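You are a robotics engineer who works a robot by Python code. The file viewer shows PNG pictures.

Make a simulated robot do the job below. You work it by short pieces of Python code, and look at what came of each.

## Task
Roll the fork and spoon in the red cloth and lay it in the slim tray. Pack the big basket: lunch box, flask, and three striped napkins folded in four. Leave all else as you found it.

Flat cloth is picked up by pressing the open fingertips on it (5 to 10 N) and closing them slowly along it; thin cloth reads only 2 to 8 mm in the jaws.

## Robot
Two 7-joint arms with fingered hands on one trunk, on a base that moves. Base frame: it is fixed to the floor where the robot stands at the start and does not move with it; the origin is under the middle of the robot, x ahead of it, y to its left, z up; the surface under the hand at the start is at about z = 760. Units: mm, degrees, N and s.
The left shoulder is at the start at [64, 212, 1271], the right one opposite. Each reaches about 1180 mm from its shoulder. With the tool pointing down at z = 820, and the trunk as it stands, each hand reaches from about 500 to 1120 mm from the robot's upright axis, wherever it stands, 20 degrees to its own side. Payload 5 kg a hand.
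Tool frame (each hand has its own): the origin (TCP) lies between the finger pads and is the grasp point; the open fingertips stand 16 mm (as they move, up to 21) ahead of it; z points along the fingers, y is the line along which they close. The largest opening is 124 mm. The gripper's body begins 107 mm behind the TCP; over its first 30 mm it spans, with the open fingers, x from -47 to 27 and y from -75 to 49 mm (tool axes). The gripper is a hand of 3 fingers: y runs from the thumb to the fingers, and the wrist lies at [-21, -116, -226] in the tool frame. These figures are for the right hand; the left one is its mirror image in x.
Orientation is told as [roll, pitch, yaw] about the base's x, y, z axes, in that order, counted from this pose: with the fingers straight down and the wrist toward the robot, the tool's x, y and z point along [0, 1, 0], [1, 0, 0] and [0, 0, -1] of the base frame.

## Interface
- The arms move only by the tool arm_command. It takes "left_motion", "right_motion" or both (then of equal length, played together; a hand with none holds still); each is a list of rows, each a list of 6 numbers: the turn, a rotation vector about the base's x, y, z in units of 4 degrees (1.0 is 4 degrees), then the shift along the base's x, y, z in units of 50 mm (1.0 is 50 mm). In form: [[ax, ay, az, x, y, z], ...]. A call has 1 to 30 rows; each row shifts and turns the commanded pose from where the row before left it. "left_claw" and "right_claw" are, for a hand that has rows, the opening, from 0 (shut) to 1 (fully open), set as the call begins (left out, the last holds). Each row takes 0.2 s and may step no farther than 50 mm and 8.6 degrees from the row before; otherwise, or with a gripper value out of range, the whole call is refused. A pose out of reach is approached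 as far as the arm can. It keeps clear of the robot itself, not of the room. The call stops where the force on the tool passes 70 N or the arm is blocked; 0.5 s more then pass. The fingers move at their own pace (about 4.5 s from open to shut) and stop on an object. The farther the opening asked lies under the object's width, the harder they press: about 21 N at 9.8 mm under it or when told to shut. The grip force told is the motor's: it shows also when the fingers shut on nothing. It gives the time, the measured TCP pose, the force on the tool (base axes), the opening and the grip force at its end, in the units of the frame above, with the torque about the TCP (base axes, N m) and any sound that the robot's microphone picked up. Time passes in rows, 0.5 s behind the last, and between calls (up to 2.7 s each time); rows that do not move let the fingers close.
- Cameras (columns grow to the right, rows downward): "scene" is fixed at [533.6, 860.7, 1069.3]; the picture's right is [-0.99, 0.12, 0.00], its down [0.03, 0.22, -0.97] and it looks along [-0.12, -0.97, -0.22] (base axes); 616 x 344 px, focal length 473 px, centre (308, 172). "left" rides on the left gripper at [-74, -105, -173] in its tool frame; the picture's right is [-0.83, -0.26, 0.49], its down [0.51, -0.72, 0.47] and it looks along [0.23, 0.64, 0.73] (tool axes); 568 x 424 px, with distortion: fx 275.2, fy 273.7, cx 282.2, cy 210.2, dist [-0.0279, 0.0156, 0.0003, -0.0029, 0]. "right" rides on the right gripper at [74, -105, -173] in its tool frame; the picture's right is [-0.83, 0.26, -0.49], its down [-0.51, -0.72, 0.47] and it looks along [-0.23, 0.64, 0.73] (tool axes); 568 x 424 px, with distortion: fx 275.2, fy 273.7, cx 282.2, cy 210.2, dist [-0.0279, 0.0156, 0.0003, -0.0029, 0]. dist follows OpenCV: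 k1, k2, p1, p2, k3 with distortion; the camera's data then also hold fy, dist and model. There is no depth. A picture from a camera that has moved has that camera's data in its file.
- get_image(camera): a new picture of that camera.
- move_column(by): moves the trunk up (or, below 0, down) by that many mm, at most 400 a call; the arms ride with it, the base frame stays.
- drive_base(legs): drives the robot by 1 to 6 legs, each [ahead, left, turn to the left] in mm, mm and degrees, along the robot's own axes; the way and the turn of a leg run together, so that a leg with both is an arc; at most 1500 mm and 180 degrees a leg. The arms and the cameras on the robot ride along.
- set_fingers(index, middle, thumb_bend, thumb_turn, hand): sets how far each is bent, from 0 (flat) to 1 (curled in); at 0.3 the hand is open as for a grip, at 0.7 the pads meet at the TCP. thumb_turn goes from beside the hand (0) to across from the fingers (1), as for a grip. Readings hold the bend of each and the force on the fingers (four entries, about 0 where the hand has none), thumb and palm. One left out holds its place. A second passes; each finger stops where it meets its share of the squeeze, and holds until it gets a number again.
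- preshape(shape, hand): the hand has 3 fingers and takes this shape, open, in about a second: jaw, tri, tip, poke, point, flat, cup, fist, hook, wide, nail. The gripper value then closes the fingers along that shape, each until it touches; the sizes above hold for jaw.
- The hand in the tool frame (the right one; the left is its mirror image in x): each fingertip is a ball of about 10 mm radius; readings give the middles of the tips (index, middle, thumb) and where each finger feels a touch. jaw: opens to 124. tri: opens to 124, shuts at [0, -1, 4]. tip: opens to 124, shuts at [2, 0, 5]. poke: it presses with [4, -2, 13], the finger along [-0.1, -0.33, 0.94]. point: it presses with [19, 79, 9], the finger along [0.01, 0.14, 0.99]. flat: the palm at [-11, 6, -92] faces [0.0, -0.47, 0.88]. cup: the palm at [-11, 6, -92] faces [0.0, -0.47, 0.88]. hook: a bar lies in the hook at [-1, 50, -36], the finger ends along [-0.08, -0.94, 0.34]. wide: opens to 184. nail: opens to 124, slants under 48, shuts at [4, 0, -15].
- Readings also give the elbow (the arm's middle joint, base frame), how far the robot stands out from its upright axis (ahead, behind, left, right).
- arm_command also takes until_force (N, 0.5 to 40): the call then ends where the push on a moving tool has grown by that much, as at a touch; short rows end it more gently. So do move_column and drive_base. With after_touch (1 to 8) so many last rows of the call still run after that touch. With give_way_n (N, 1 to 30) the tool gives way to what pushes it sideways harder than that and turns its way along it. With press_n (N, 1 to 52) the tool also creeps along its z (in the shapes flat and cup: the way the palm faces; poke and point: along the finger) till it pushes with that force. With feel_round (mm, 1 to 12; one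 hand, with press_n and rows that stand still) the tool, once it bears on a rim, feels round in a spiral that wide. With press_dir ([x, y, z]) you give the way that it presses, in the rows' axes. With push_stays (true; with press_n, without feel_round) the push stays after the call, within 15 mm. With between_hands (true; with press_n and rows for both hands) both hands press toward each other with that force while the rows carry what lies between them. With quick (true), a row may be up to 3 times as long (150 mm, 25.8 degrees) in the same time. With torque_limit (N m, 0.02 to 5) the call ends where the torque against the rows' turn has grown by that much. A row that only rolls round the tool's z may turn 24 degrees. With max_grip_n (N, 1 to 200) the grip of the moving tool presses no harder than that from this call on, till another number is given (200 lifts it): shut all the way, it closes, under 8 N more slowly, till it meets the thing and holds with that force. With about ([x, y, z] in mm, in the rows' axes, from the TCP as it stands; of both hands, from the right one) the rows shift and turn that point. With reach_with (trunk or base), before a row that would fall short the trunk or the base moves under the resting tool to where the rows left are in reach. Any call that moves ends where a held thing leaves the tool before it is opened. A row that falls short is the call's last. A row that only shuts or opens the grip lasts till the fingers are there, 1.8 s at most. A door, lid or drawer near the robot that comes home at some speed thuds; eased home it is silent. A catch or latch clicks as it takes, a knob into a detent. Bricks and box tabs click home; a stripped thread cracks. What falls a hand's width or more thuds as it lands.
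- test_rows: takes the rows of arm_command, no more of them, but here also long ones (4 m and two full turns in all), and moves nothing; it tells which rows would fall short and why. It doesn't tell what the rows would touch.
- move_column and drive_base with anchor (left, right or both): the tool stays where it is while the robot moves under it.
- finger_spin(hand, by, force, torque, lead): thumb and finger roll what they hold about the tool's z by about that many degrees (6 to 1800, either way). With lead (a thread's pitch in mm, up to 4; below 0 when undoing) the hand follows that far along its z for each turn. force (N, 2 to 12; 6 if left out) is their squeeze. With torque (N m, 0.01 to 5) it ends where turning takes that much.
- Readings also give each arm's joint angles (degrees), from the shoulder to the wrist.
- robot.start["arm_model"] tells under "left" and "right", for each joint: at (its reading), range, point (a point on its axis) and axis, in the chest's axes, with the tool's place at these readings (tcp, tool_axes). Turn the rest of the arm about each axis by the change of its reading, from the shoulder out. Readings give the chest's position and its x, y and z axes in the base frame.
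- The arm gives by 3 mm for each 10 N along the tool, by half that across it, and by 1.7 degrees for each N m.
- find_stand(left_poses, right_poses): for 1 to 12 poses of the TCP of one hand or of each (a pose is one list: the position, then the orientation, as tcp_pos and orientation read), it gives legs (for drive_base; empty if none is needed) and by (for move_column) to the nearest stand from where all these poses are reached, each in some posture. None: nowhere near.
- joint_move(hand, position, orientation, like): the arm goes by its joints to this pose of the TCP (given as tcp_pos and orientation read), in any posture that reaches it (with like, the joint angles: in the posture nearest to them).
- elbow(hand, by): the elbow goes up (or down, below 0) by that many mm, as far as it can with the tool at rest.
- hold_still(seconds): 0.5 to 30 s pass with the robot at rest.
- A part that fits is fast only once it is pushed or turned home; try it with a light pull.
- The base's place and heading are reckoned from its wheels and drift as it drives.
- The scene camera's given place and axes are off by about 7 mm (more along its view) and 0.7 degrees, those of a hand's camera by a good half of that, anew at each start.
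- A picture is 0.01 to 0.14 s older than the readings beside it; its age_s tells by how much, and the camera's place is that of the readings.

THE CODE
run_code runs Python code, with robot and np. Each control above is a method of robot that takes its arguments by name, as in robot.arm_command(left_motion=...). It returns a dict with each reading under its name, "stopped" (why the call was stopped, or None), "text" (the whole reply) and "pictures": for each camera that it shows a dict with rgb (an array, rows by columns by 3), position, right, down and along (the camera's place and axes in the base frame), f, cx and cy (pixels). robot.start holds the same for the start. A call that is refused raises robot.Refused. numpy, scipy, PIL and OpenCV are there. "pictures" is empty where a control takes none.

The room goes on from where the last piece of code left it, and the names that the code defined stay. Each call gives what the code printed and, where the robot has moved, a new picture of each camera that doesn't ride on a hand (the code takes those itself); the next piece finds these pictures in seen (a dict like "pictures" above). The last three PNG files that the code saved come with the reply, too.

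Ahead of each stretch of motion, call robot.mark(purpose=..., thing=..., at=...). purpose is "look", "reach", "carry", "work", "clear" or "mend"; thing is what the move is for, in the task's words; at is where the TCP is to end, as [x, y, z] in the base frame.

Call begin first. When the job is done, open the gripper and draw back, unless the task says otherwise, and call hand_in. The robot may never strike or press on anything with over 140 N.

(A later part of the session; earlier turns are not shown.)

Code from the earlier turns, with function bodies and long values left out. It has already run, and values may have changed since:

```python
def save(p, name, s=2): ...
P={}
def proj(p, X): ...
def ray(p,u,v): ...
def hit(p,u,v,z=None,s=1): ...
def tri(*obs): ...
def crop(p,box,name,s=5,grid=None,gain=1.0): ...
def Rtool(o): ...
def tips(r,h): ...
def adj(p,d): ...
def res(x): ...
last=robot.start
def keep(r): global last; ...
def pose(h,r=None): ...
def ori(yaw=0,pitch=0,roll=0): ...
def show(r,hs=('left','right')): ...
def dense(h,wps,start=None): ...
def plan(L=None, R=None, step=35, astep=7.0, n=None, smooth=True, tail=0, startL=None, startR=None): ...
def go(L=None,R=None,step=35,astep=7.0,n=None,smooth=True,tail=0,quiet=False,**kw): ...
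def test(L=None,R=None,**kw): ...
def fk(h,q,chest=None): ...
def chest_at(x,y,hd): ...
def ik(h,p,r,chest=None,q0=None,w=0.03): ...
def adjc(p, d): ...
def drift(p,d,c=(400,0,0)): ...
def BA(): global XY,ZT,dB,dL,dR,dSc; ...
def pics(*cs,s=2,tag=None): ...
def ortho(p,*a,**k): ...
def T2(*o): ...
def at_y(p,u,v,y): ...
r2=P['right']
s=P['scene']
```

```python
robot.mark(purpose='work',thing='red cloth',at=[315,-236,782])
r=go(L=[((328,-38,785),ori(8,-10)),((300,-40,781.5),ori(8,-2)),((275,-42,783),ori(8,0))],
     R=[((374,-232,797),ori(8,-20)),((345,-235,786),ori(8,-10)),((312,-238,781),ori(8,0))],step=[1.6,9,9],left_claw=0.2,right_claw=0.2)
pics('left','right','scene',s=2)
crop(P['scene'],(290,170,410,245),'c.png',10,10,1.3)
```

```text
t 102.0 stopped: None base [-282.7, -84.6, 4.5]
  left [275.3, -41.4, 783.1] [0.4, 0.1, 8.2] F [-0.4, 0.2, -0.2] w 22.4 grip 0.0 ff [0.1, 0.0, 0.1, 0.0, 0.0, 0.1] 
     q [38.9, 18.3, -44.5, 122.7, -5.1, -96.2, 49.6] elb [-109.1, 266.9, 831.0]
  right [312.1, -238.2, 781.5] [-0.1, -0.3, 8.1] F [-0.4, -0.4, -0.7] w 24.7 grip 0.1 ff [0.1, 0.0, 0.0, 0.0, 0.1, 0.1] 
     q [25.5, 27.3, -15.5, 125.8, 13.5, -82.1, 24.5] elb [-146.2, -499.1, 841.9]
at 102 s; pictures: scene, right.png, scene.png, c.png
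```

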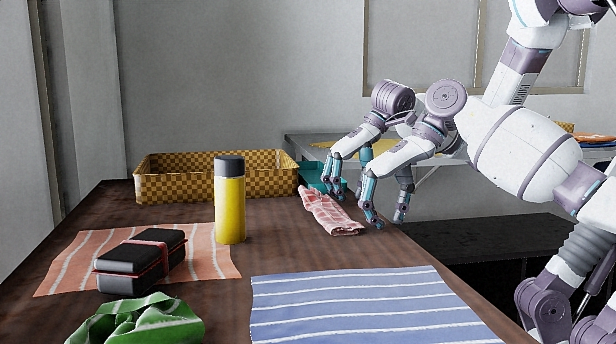

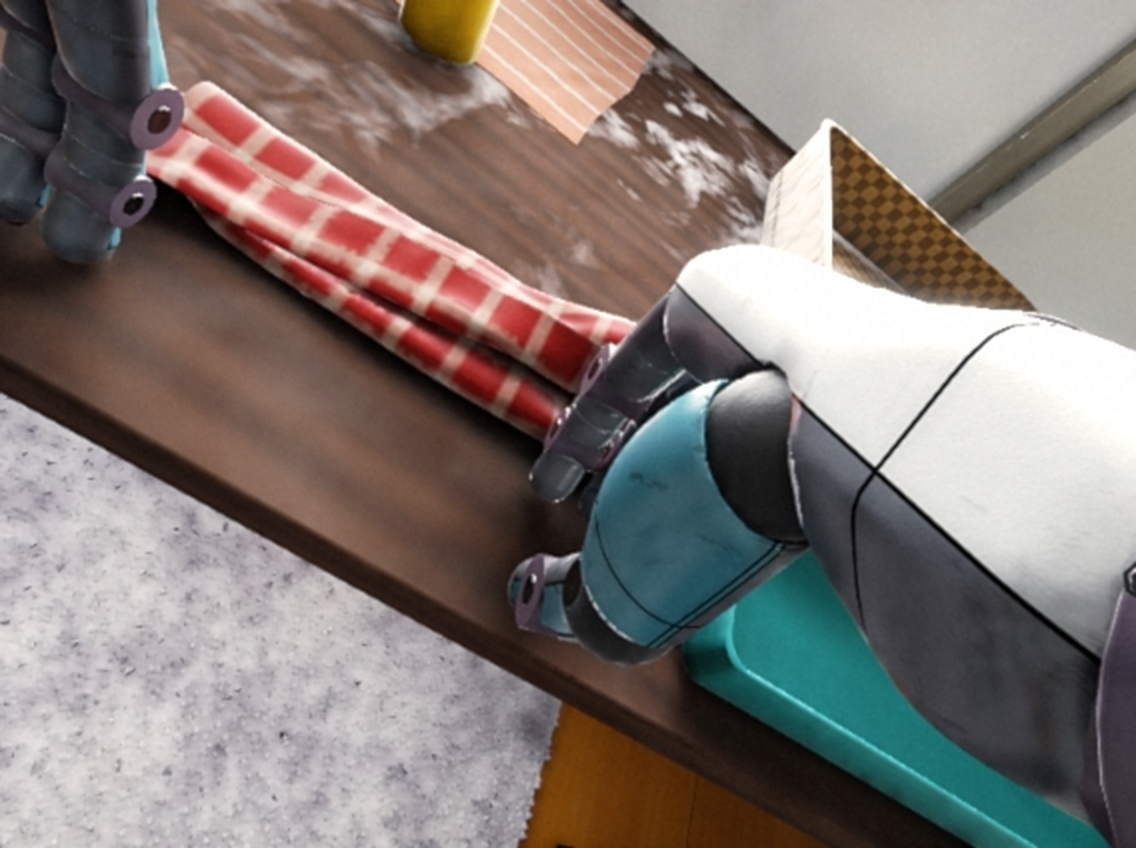

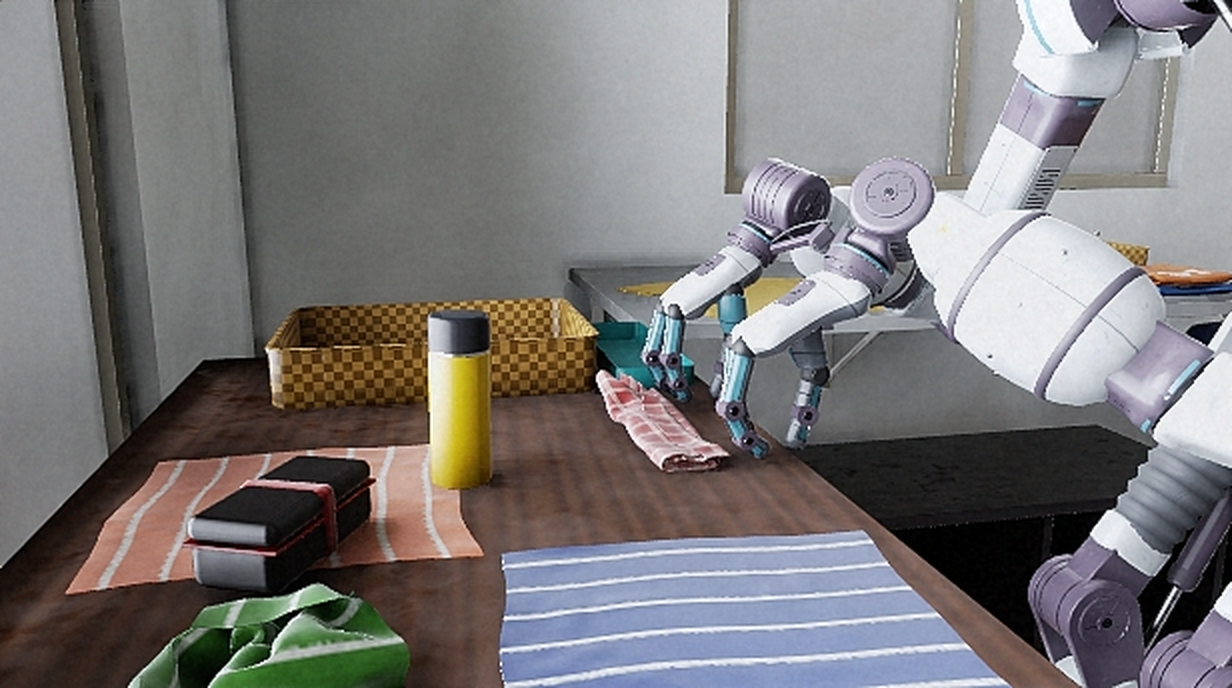

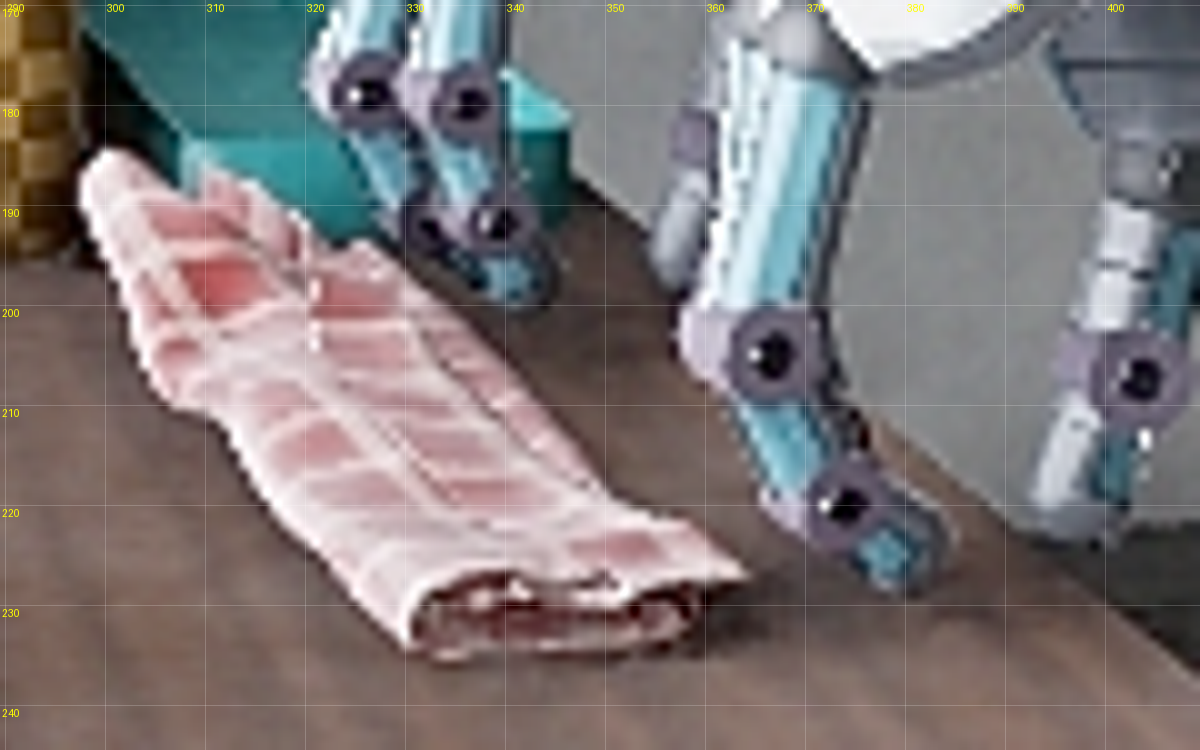

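```python
robot.mark(purpose='mend',thing='red cloth',at=[365,-215,835])
r=go(L=[((285,-35,805),ori(8)),((325,-15,832),ori(8))],R=[((312,-240,812),ori(8)),((345,-250,840),ori(8))],step=18)
pics('left','right','scene',s=2)
ortho(P['right'],xr=(300,480),yr=(-300,30),z=782,sc=4,grid=20,name='b.png')
ortho(P['left'],xr=(300,480),yr=(-300,30),z=782,sc=4,grid=20,name='a.png')
save(P['left'],'left.png')
```

```text
t 103.5 stopped: None base [-282.6, -84.6, 4.5]
  left [324.7, -15.0, 832.1] [-0.1, 0.2, 8.2] F [-0.1, 0.3, -0.3] w 22.4 grip 0.1 ff [0.0, 0.0, 0.0, 0.1, 0.1, 0.0] 
     q [44.7, 18.1, -39.6, 121.2, 1.4, -98.6, 46.0] elb [-63.1, 272.1, 849.1]
  right [345.2, -250.3, 839.9] [0.1, 0.4, 8.2] F [-0.3, -0.4, -0.5] w 24.7 grip 0.2 ff [0.1, 0.1, 0.0, 0.1, 0.0, 0.0] 
     q [32.7, 27.7, -13.6, 125.4, 18.8, -89.1, 23.2] elb [-92.2, -499.0, 854.0]
at 103 s; pictures: scene, b.png, a.png, left.png
```

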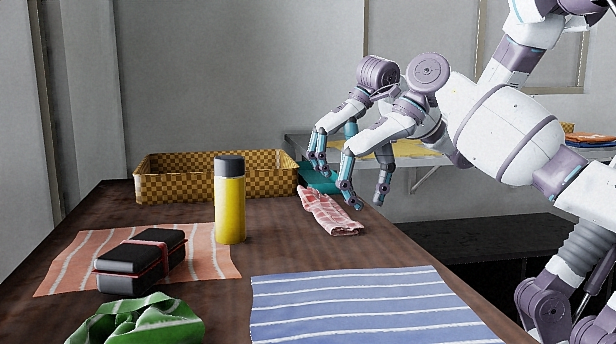

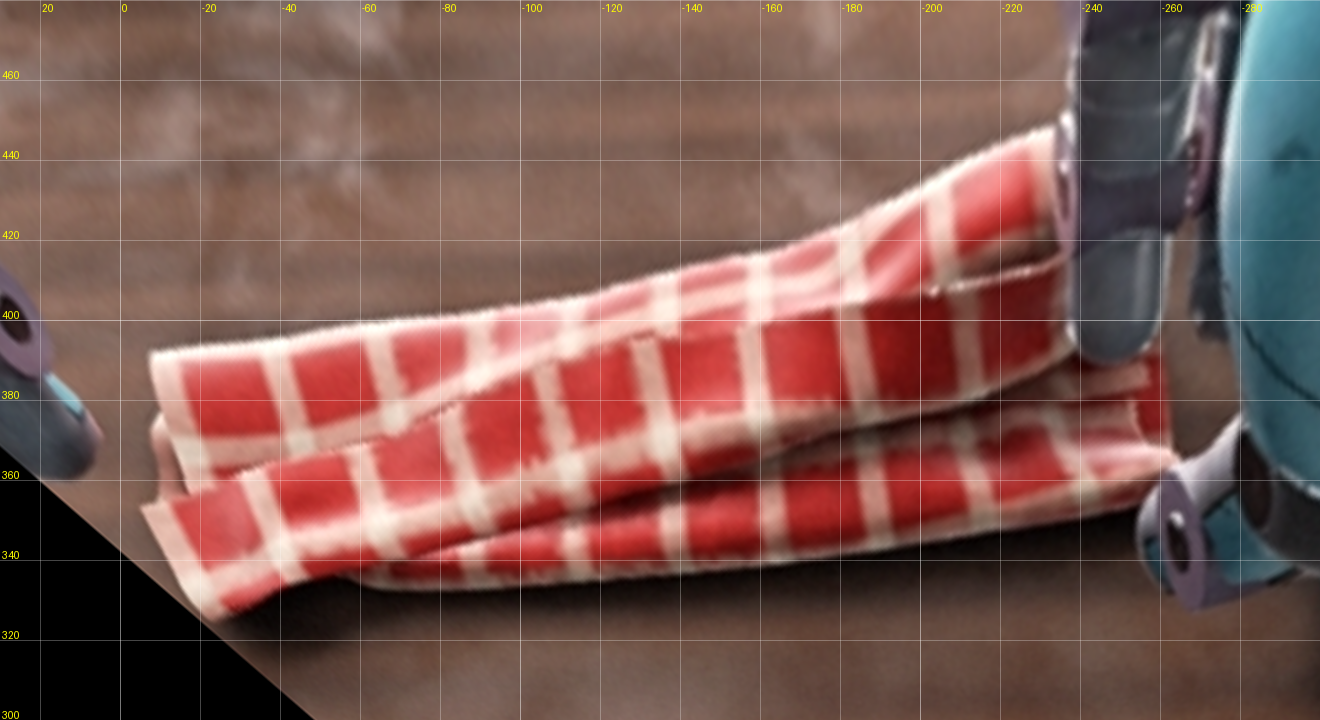

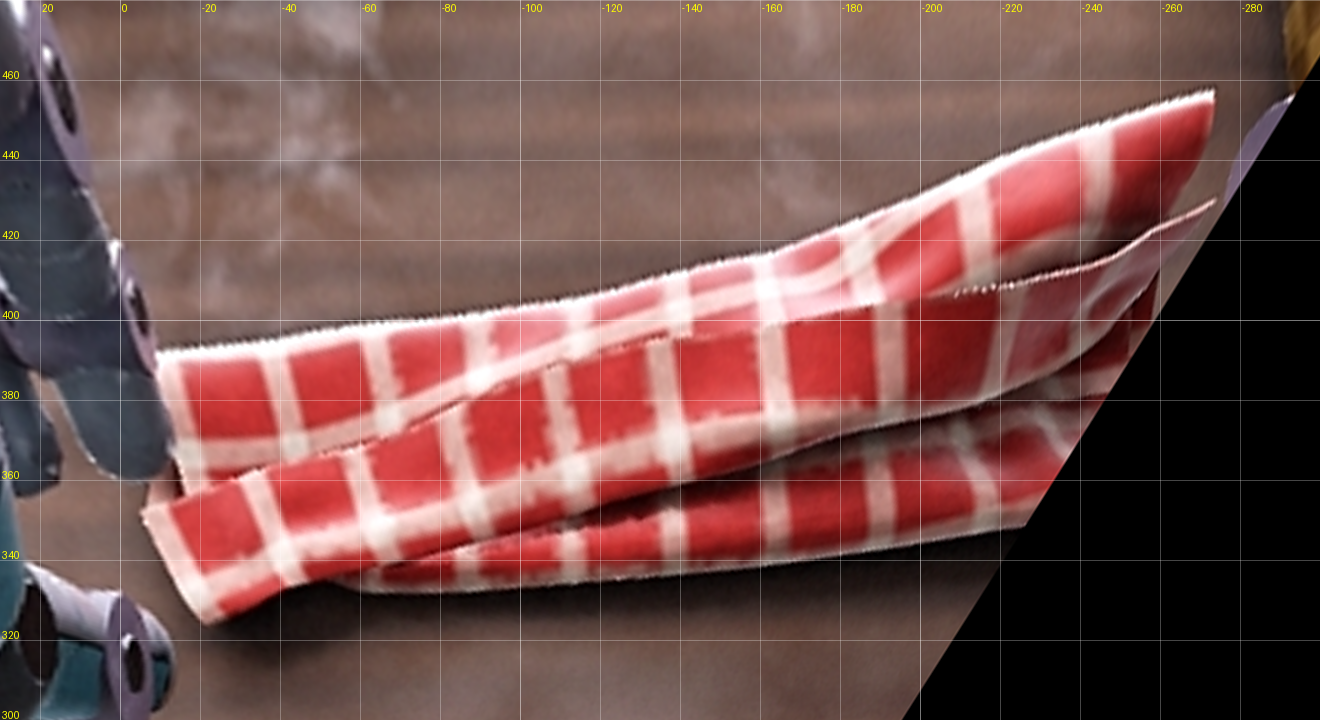

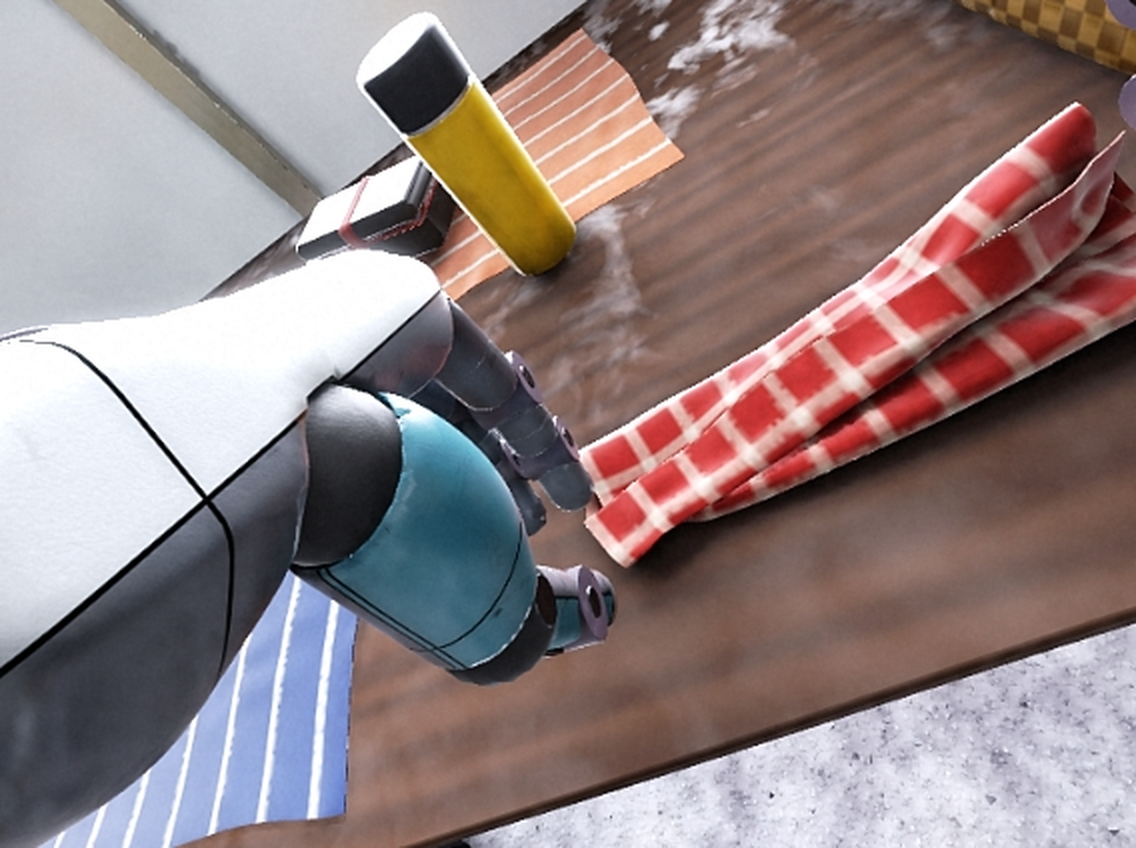

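```python
from scipy import ndimage as ndi
import matplotlib
def gray(im): return im.astype(np.float32)@np.array([.15,.55,.3],np.float32)
def sweep(pa,pb,xr,yr,zs,sc=1.5,win=9):
    best=None; S=[]
    for z in zs:
        a=ortho(pa,xr,yr,z,sc); b=ortho(pb,xr,yr,z,sc)
        va=(a.sum(-1)>0)&(b.sum(-1)>0)
        a=gray(a); b=gray(b); f=lambda m: ndi.gaussian_filter(m,win/2.5*sc)
        ma,mb=f(a),f(b); n=(f(a*b)-ma*mb)/np.sqrt((f(a*a)-ma*ma+15)*(f(b*b)-mb*mb+15))
        S.append(np.where(va,n,-1))
    S=np.array(S); return np.array(zs)[S.argmax(0)],S.max(0)
xr,yr=(300,470),(-290,20)
H,Q=sweep(P['left'],P['right'],xr,yr,np.arange(755,825,1.5),sc=1,win=12)
for y in range(-20,-261,-20):
    print(y,' '.join('%4d'%H[xr[1]-x,yr[1]-y] if Q[xr[1]-x,yr[1]-y]>.6 else '   .' for x in range(320,451,8)))
print('    ',' '.join('%4d'%x for x in range(320,451,8)))
pics('scene',s=0); crop(P['scene'],(290,175,380,245),'c.png',14,10,1.3)
save(P['right'],'right.png')
```

```text
Traceback (most recent call last):
  File "code52", line 3, in <module>
    import matplotlib
ModuleNotFoundError: No module named 'matplotlib'
at 103 s; pictures: none, as the robot has not moved
```

```python
from scipy import ndimage as ndi
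def gray(im): return im.astype(np.float32)@np.array([.15,.55,.3],np.float32)
def sweep(pa,pb,xr,yr,zs,sc=1.5,win=9):
    S=[]
    for z in zs:
        a=ortho(pa,xr,yr,z,sc); b=ortho(pb,xr,yr,z,sc)
        va=(a.sum(-1)>0)&(b.sum(-1)>0)
        a=gray(a); b=gray(b); f=lambda m: ndi.gaussian_filter(m,win/2.5*sc)
        ma,mb=f(a),f(b); n=(f(a*b)-ma*mb)/np.sqrt(np.maximum((f(a*a)-ma*ma+15)*(f(b*b)-mb*mb+15),1))
        S.append(np.where(va,n,-1))
    S=np.array(S); return np.array(zs)[S.argmax(0)],S.max(0)
xr,yr=(300,470),(-290,20)
H,Q=sweep(P['left'],P['right'],xr,yr,np.arange(755,825,1.5),sc=1,win=12)
for y in range(-20,-261,-20):
    print('%4d'%y,' '.join('%4d'%H[xr[1]-x,yr[1]-y] if Q[xr[1]-x,yr[1]-y]>.6 else '   .' for x in range(320,451,8)))
print('    ',' '.join('%4d'%x for x in range(320,451,8)))
pics('scene',s=0); crop(P['scene'],(290,175,380,245),'c.png',14,10,1.3)
save(P['right'],'right.png')
```

```text
-20    .  779  779  779  780  780  780  780  782  782  774  768  759  765  765  767  767
 -40  767  783  782  782  782  780  780  779  780  780  780  774  767  755  768  768  768
 -60  779  764  789  780  779  779  779  779  779  779  780  777  770  759  755  771  770
 -80  779  762  755  786  782  780  782  782  783  782  780  779  771  759  764  777  770
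-100  786  767  755  785  785  783  783  786  786  785  785  782  773  764  765  755    .
-120  789  768  779  780  785  785  786  786  788  788  788  788  782  777  770    .    .
-140  791  776  782  782  782  786  788  788  789  789  789  788  786  780  818  810  770
-160  792  780  783  783  783  783  794  794  794  792  789  786  785  782  774  776  770
-180  798  783  785  785  786  786  797  800  801  797  789  788  786  785  782  777  771
-200    .  777  764  783  785  785  795  795  801  798  795  800  798  798  797    .    .
-220    .    .    .  783  783  785  782  789    .    .  809  806  804  807  803    .    .
-240    .    .    .    .    .  755    .    .  774    .    .    .  801  798    .    .  810
-260    .    .    .    .    .    .    .    .    .    .    .    .    .    .    .    .    .
      320  328  336  344  352  360  368  376  384  392  400  408  416  424  432  440  448
at 103 s; pictures: c.png, right.png
```

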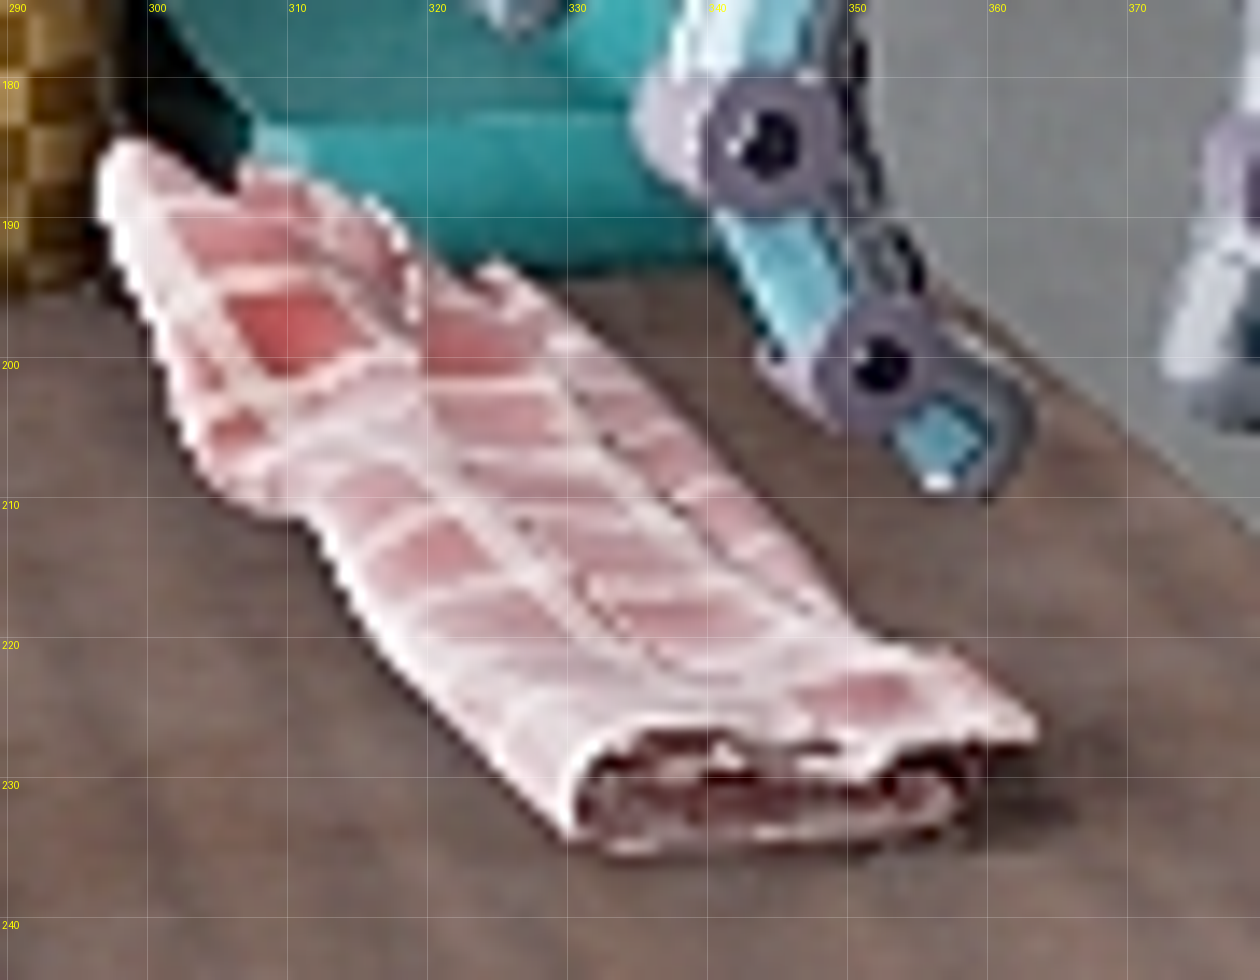

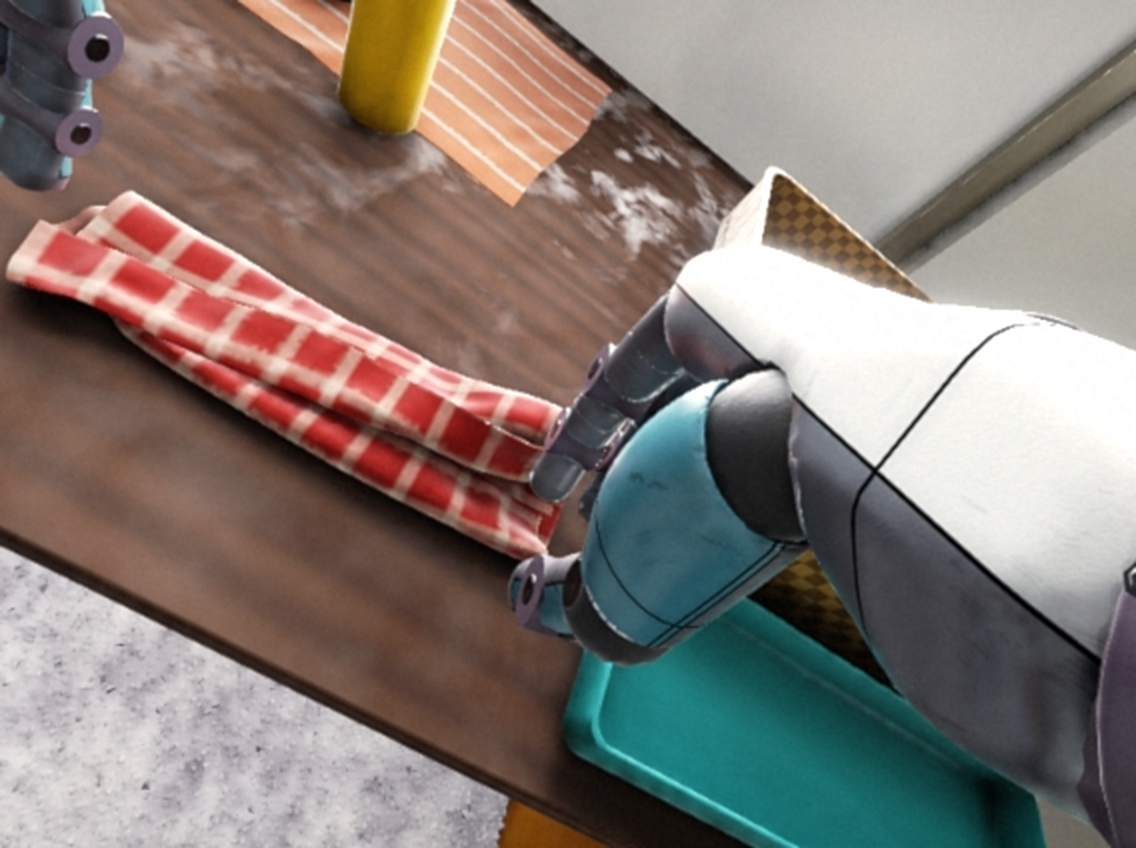

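```python
robot.mark(purpose='mend',thing='red cloth',at=[373,-202,799])
oL,oR=ori(4,-10),ori(18,-25)
r=go(L=[((330,-27,805),oL),((331,-28,784.5),oL)],R=[((370,-205,822),oR),((373,-202,799),oR)],step=[14,8],left_claw=0.21,right_claw=0.21)
pics('left','right','scene',s=2)
crop(P['scene'],(290,160,400,245),'scene.png',11,10,1.3)
```

```text
t 105.4 stopped: None base [-282.7, -84.6, 4.5]
  left [330.8, -28.1, 785.4] [-0.2, -10.3, 4.0] F [-1.2, 0.1, 2.6] w 24.4 grip 0.0 ff [0.0, 0.0, 0.0, 0.0, 2.9, 0.0] 
     q [39.8, 21.5, -44.7, 119.8, -8.2, -82.6, 48.8] elb [-106.0, 293.1, 841.1]
  right [372.4, -201.5, 798.7] [0.3, -25.0, 17.7] F [-0.3, -0.3, 0.0] w 25.7 grip 0.1 ff [0.0, 0.0, 0.0, 0.0, 0.0, 0.0] 
     q [20.7, 26.6, -14.9, 122.5, 9.7, -49.2, 17.9] elb [-183.0, -497.1, 838.1]
at 106 s; pictures: scene, left.png, right.png, scene.png
```

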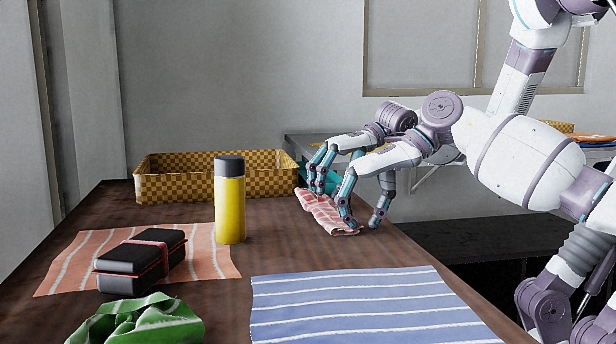

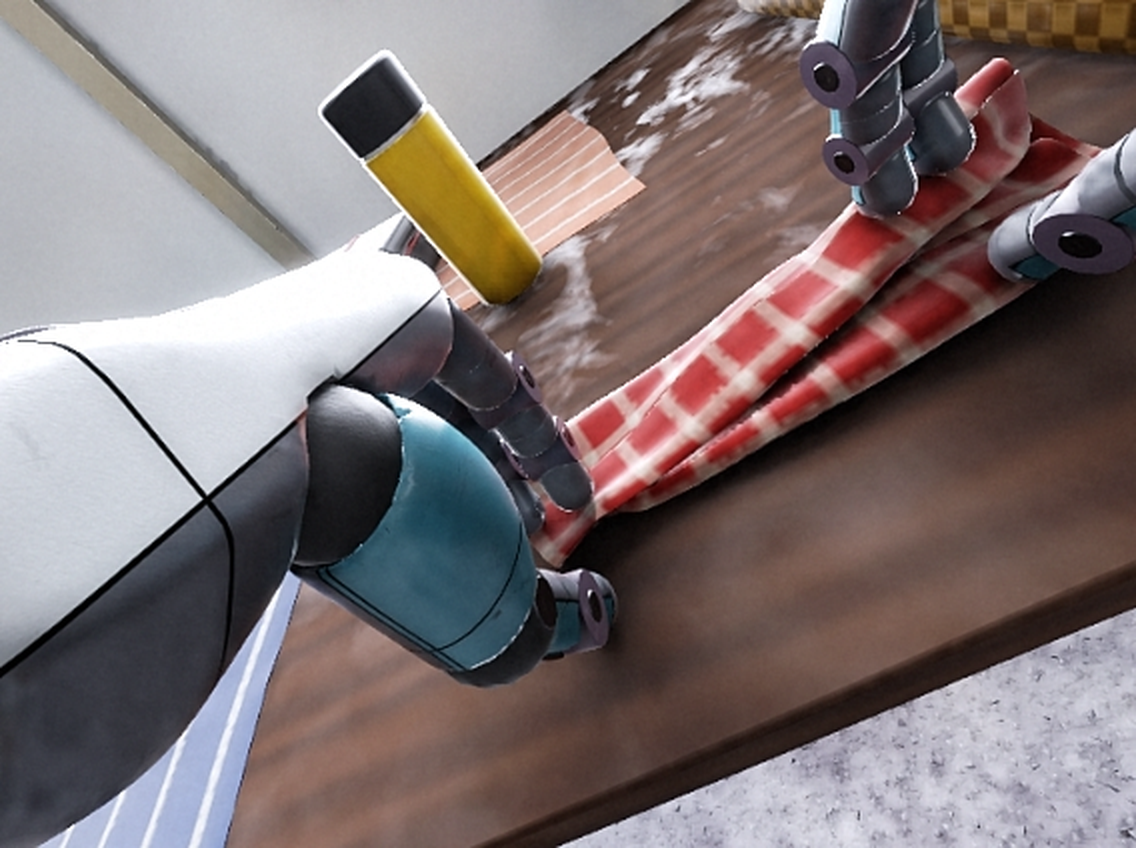

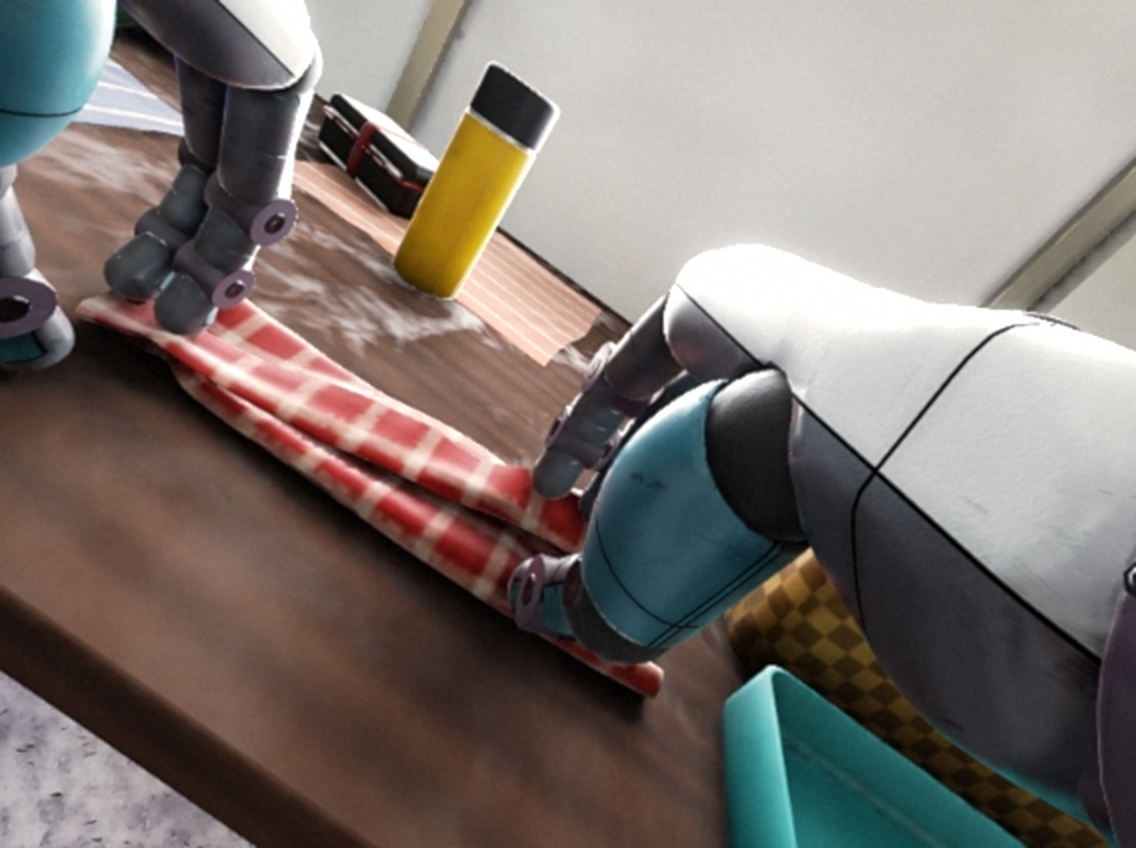

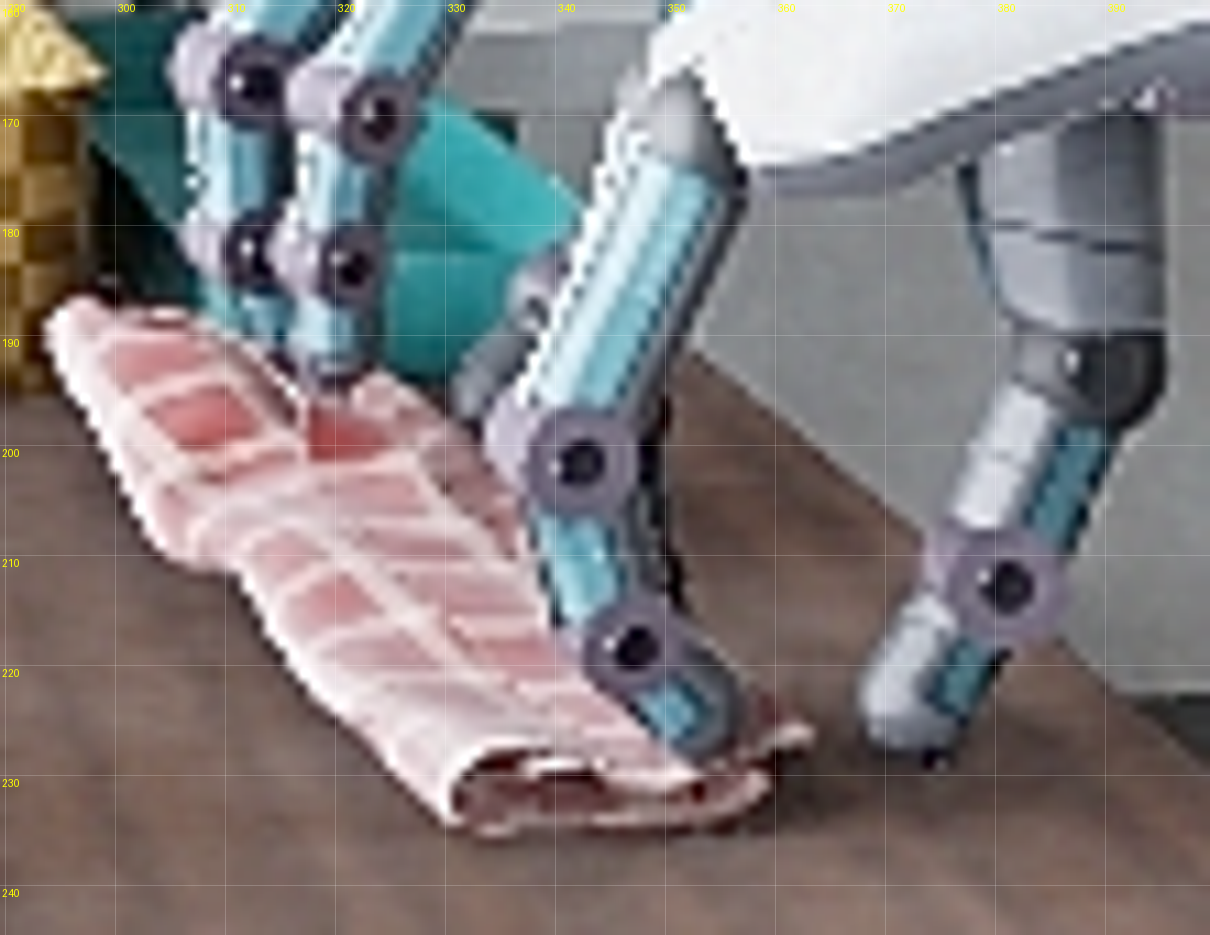

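```python
r=go(L=[((334,-28,785),oL)],R=[((377,-201,799),oR)],n=6,left_claw=0,right_claw=0)
print(r['left_fingertips'],r['right_fingertips'])
r=go(L=[((352,-28,812),ori(4,-8))],R=[((392,-203,826),ori(16,-20))],step=10)
pics('left','right','scene',s=2)
crop(P['scene'],(290,160,400,245),'scene.png',11,10,1.3)
```

```text
t 107.5 stopped: None base [-282.7, -84.6, 4.5]
  left [334.3, -28.8, 784.6] [-0.1, -9.9, 4.0] F [-0.3, 0.1, 0.1] w 0.0 grip 20.8 ff [0.0, 0.1, 0.0, 0.0, 0.1, 0.0] 
     q [40.3, 21.2, -44.6, 119.2, -7.7, -82.8, 48.4] elb [-101.9, 291.0, 841.0]
  right [377.9, -200.7, 799.5] [-0.4, -25.3, 18.0] F [-0.6, -0.6, -0.4] w 0.0 grip 20.6 ff [0.0, 0.1, 0.0, 0.0, 0.0, 0.1] 
     q [21.3, 26.4, -15.2, 122.0, 9.2, -49.1, 17.6] elb [-178.0, -494.9, 838.0]
[[-9.8, 3.5, 5.8], [14.6, 1.5, 4.1], [1.5, -7.1, 3.8]] [[8.6, 4.3, 6.0], [-16.1, 2.1, 4.2], [0.0, -8.5, 3.9]]
t 108.8 stopped: None base [-282.6, -84.6, 4.5]
  left [352.1, -28.1, 811.7] [0.3, -8.1, 3.9] F [-0.2, 0.0, -0.3] w 0.0 grip 6.6 ff [0.0, 0.1, 0.0, 0.1, 0.0, 0.1] 
     q [43.7, 19.6, -42.9, 118.7, -4.1, -86.8, 45.8] elb [-73.9, 281.1, 848.1]
  right [391.4, -202.9, 826.0] [0.1, -20.0, 16.4] F [-0.7, -0.3, -0.5] w 0.0 grip 17.3 ff [0.0, 0.0, 0.0, 0.0, 0.1, 0.1] 
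     q [27.1, 26.5, -15.6, 122.6, 12.4, -60.2, 18.3] elb [-134.0, -492.2, 841.2]
at 110 s; pictures: scene, left.png, right.png, scene.png
```

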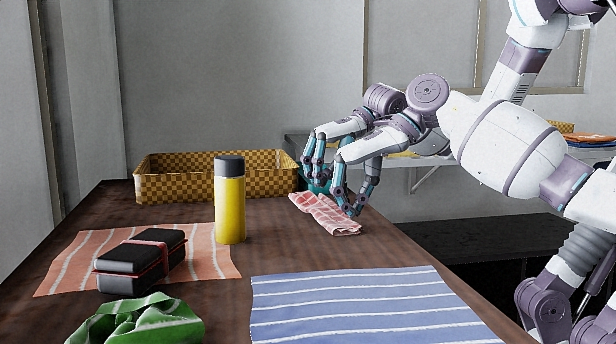

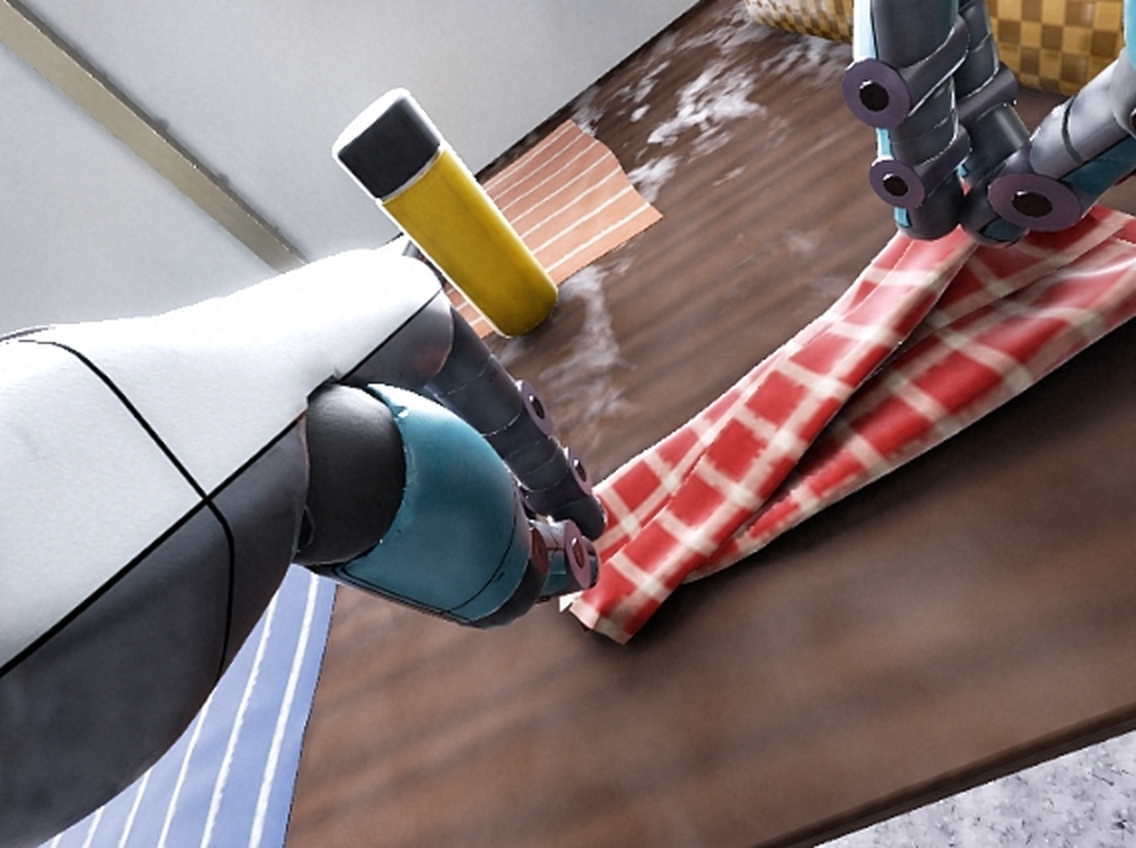

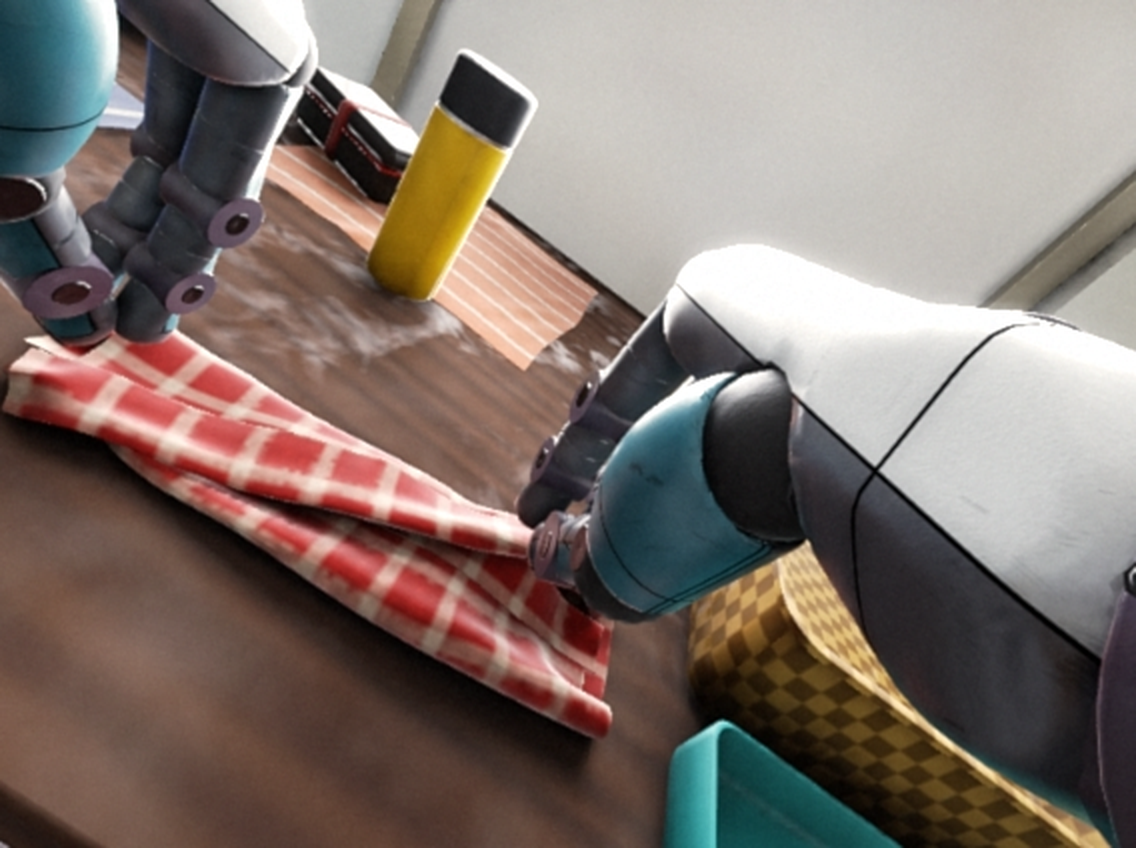

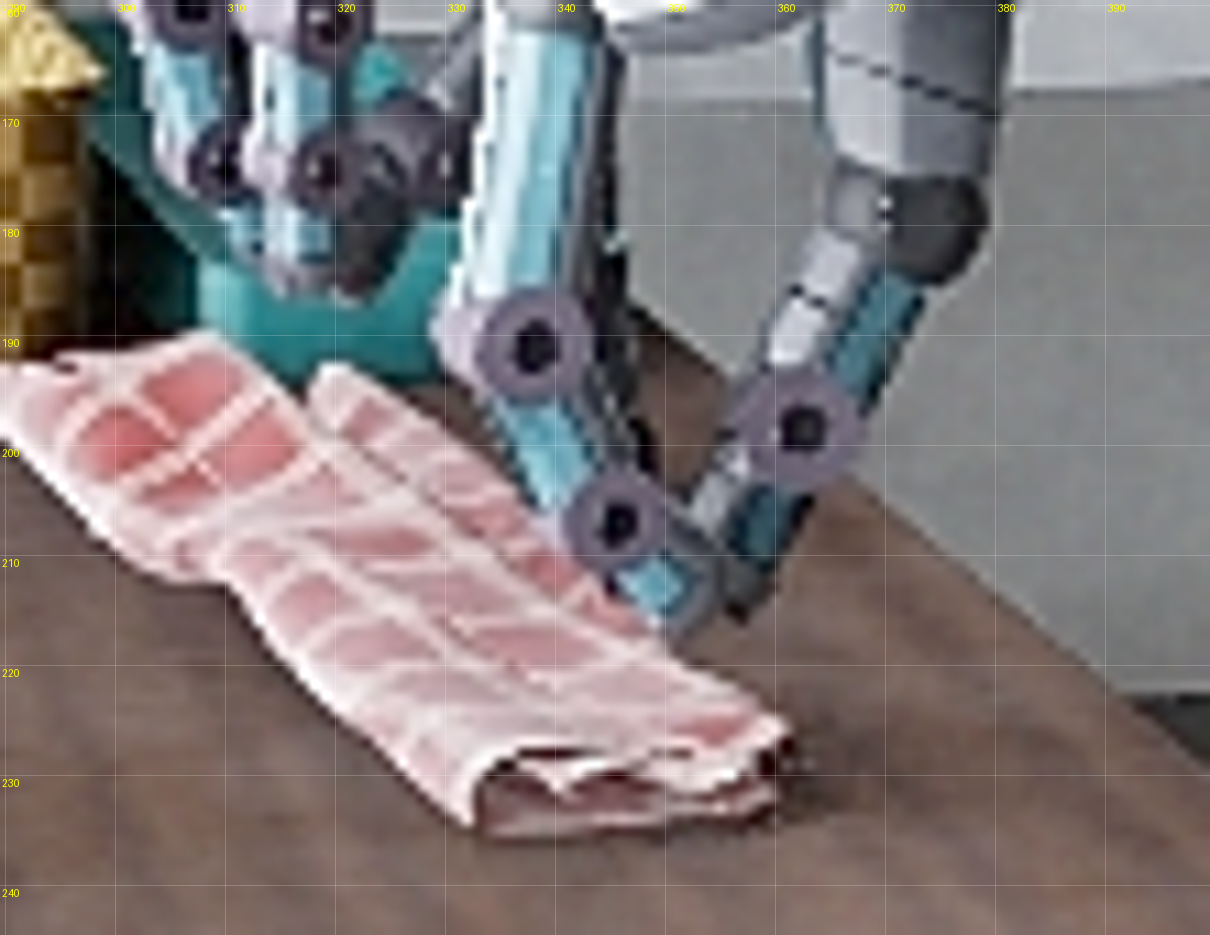

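```python
print(last['left_fingertips'],last['right_fingertips'])
ortho(P['right'],xr=(300,500),yr=(-300,30),z=778,sc=4,grid=20,name='b.png')
ortho(P['left'],xr=(300,500),yr=(-300,30),z=778,sc=4,grid=20,name='a.png')
crop(P['scene'],(270,170,380,245),'c.png',11,10,1.3)
```

```text
[[-8.5, 6.8, 5.3], [16.2, 5.8, 3.1], [1.5, -7.1, 3.8]] [[9.2, 6.7, 5.9], [-16.0, 5.5, 5.1], [-0.4, -7.8, 2.7]]
at 110 s; pictures: b.png, a.png, c.png
```

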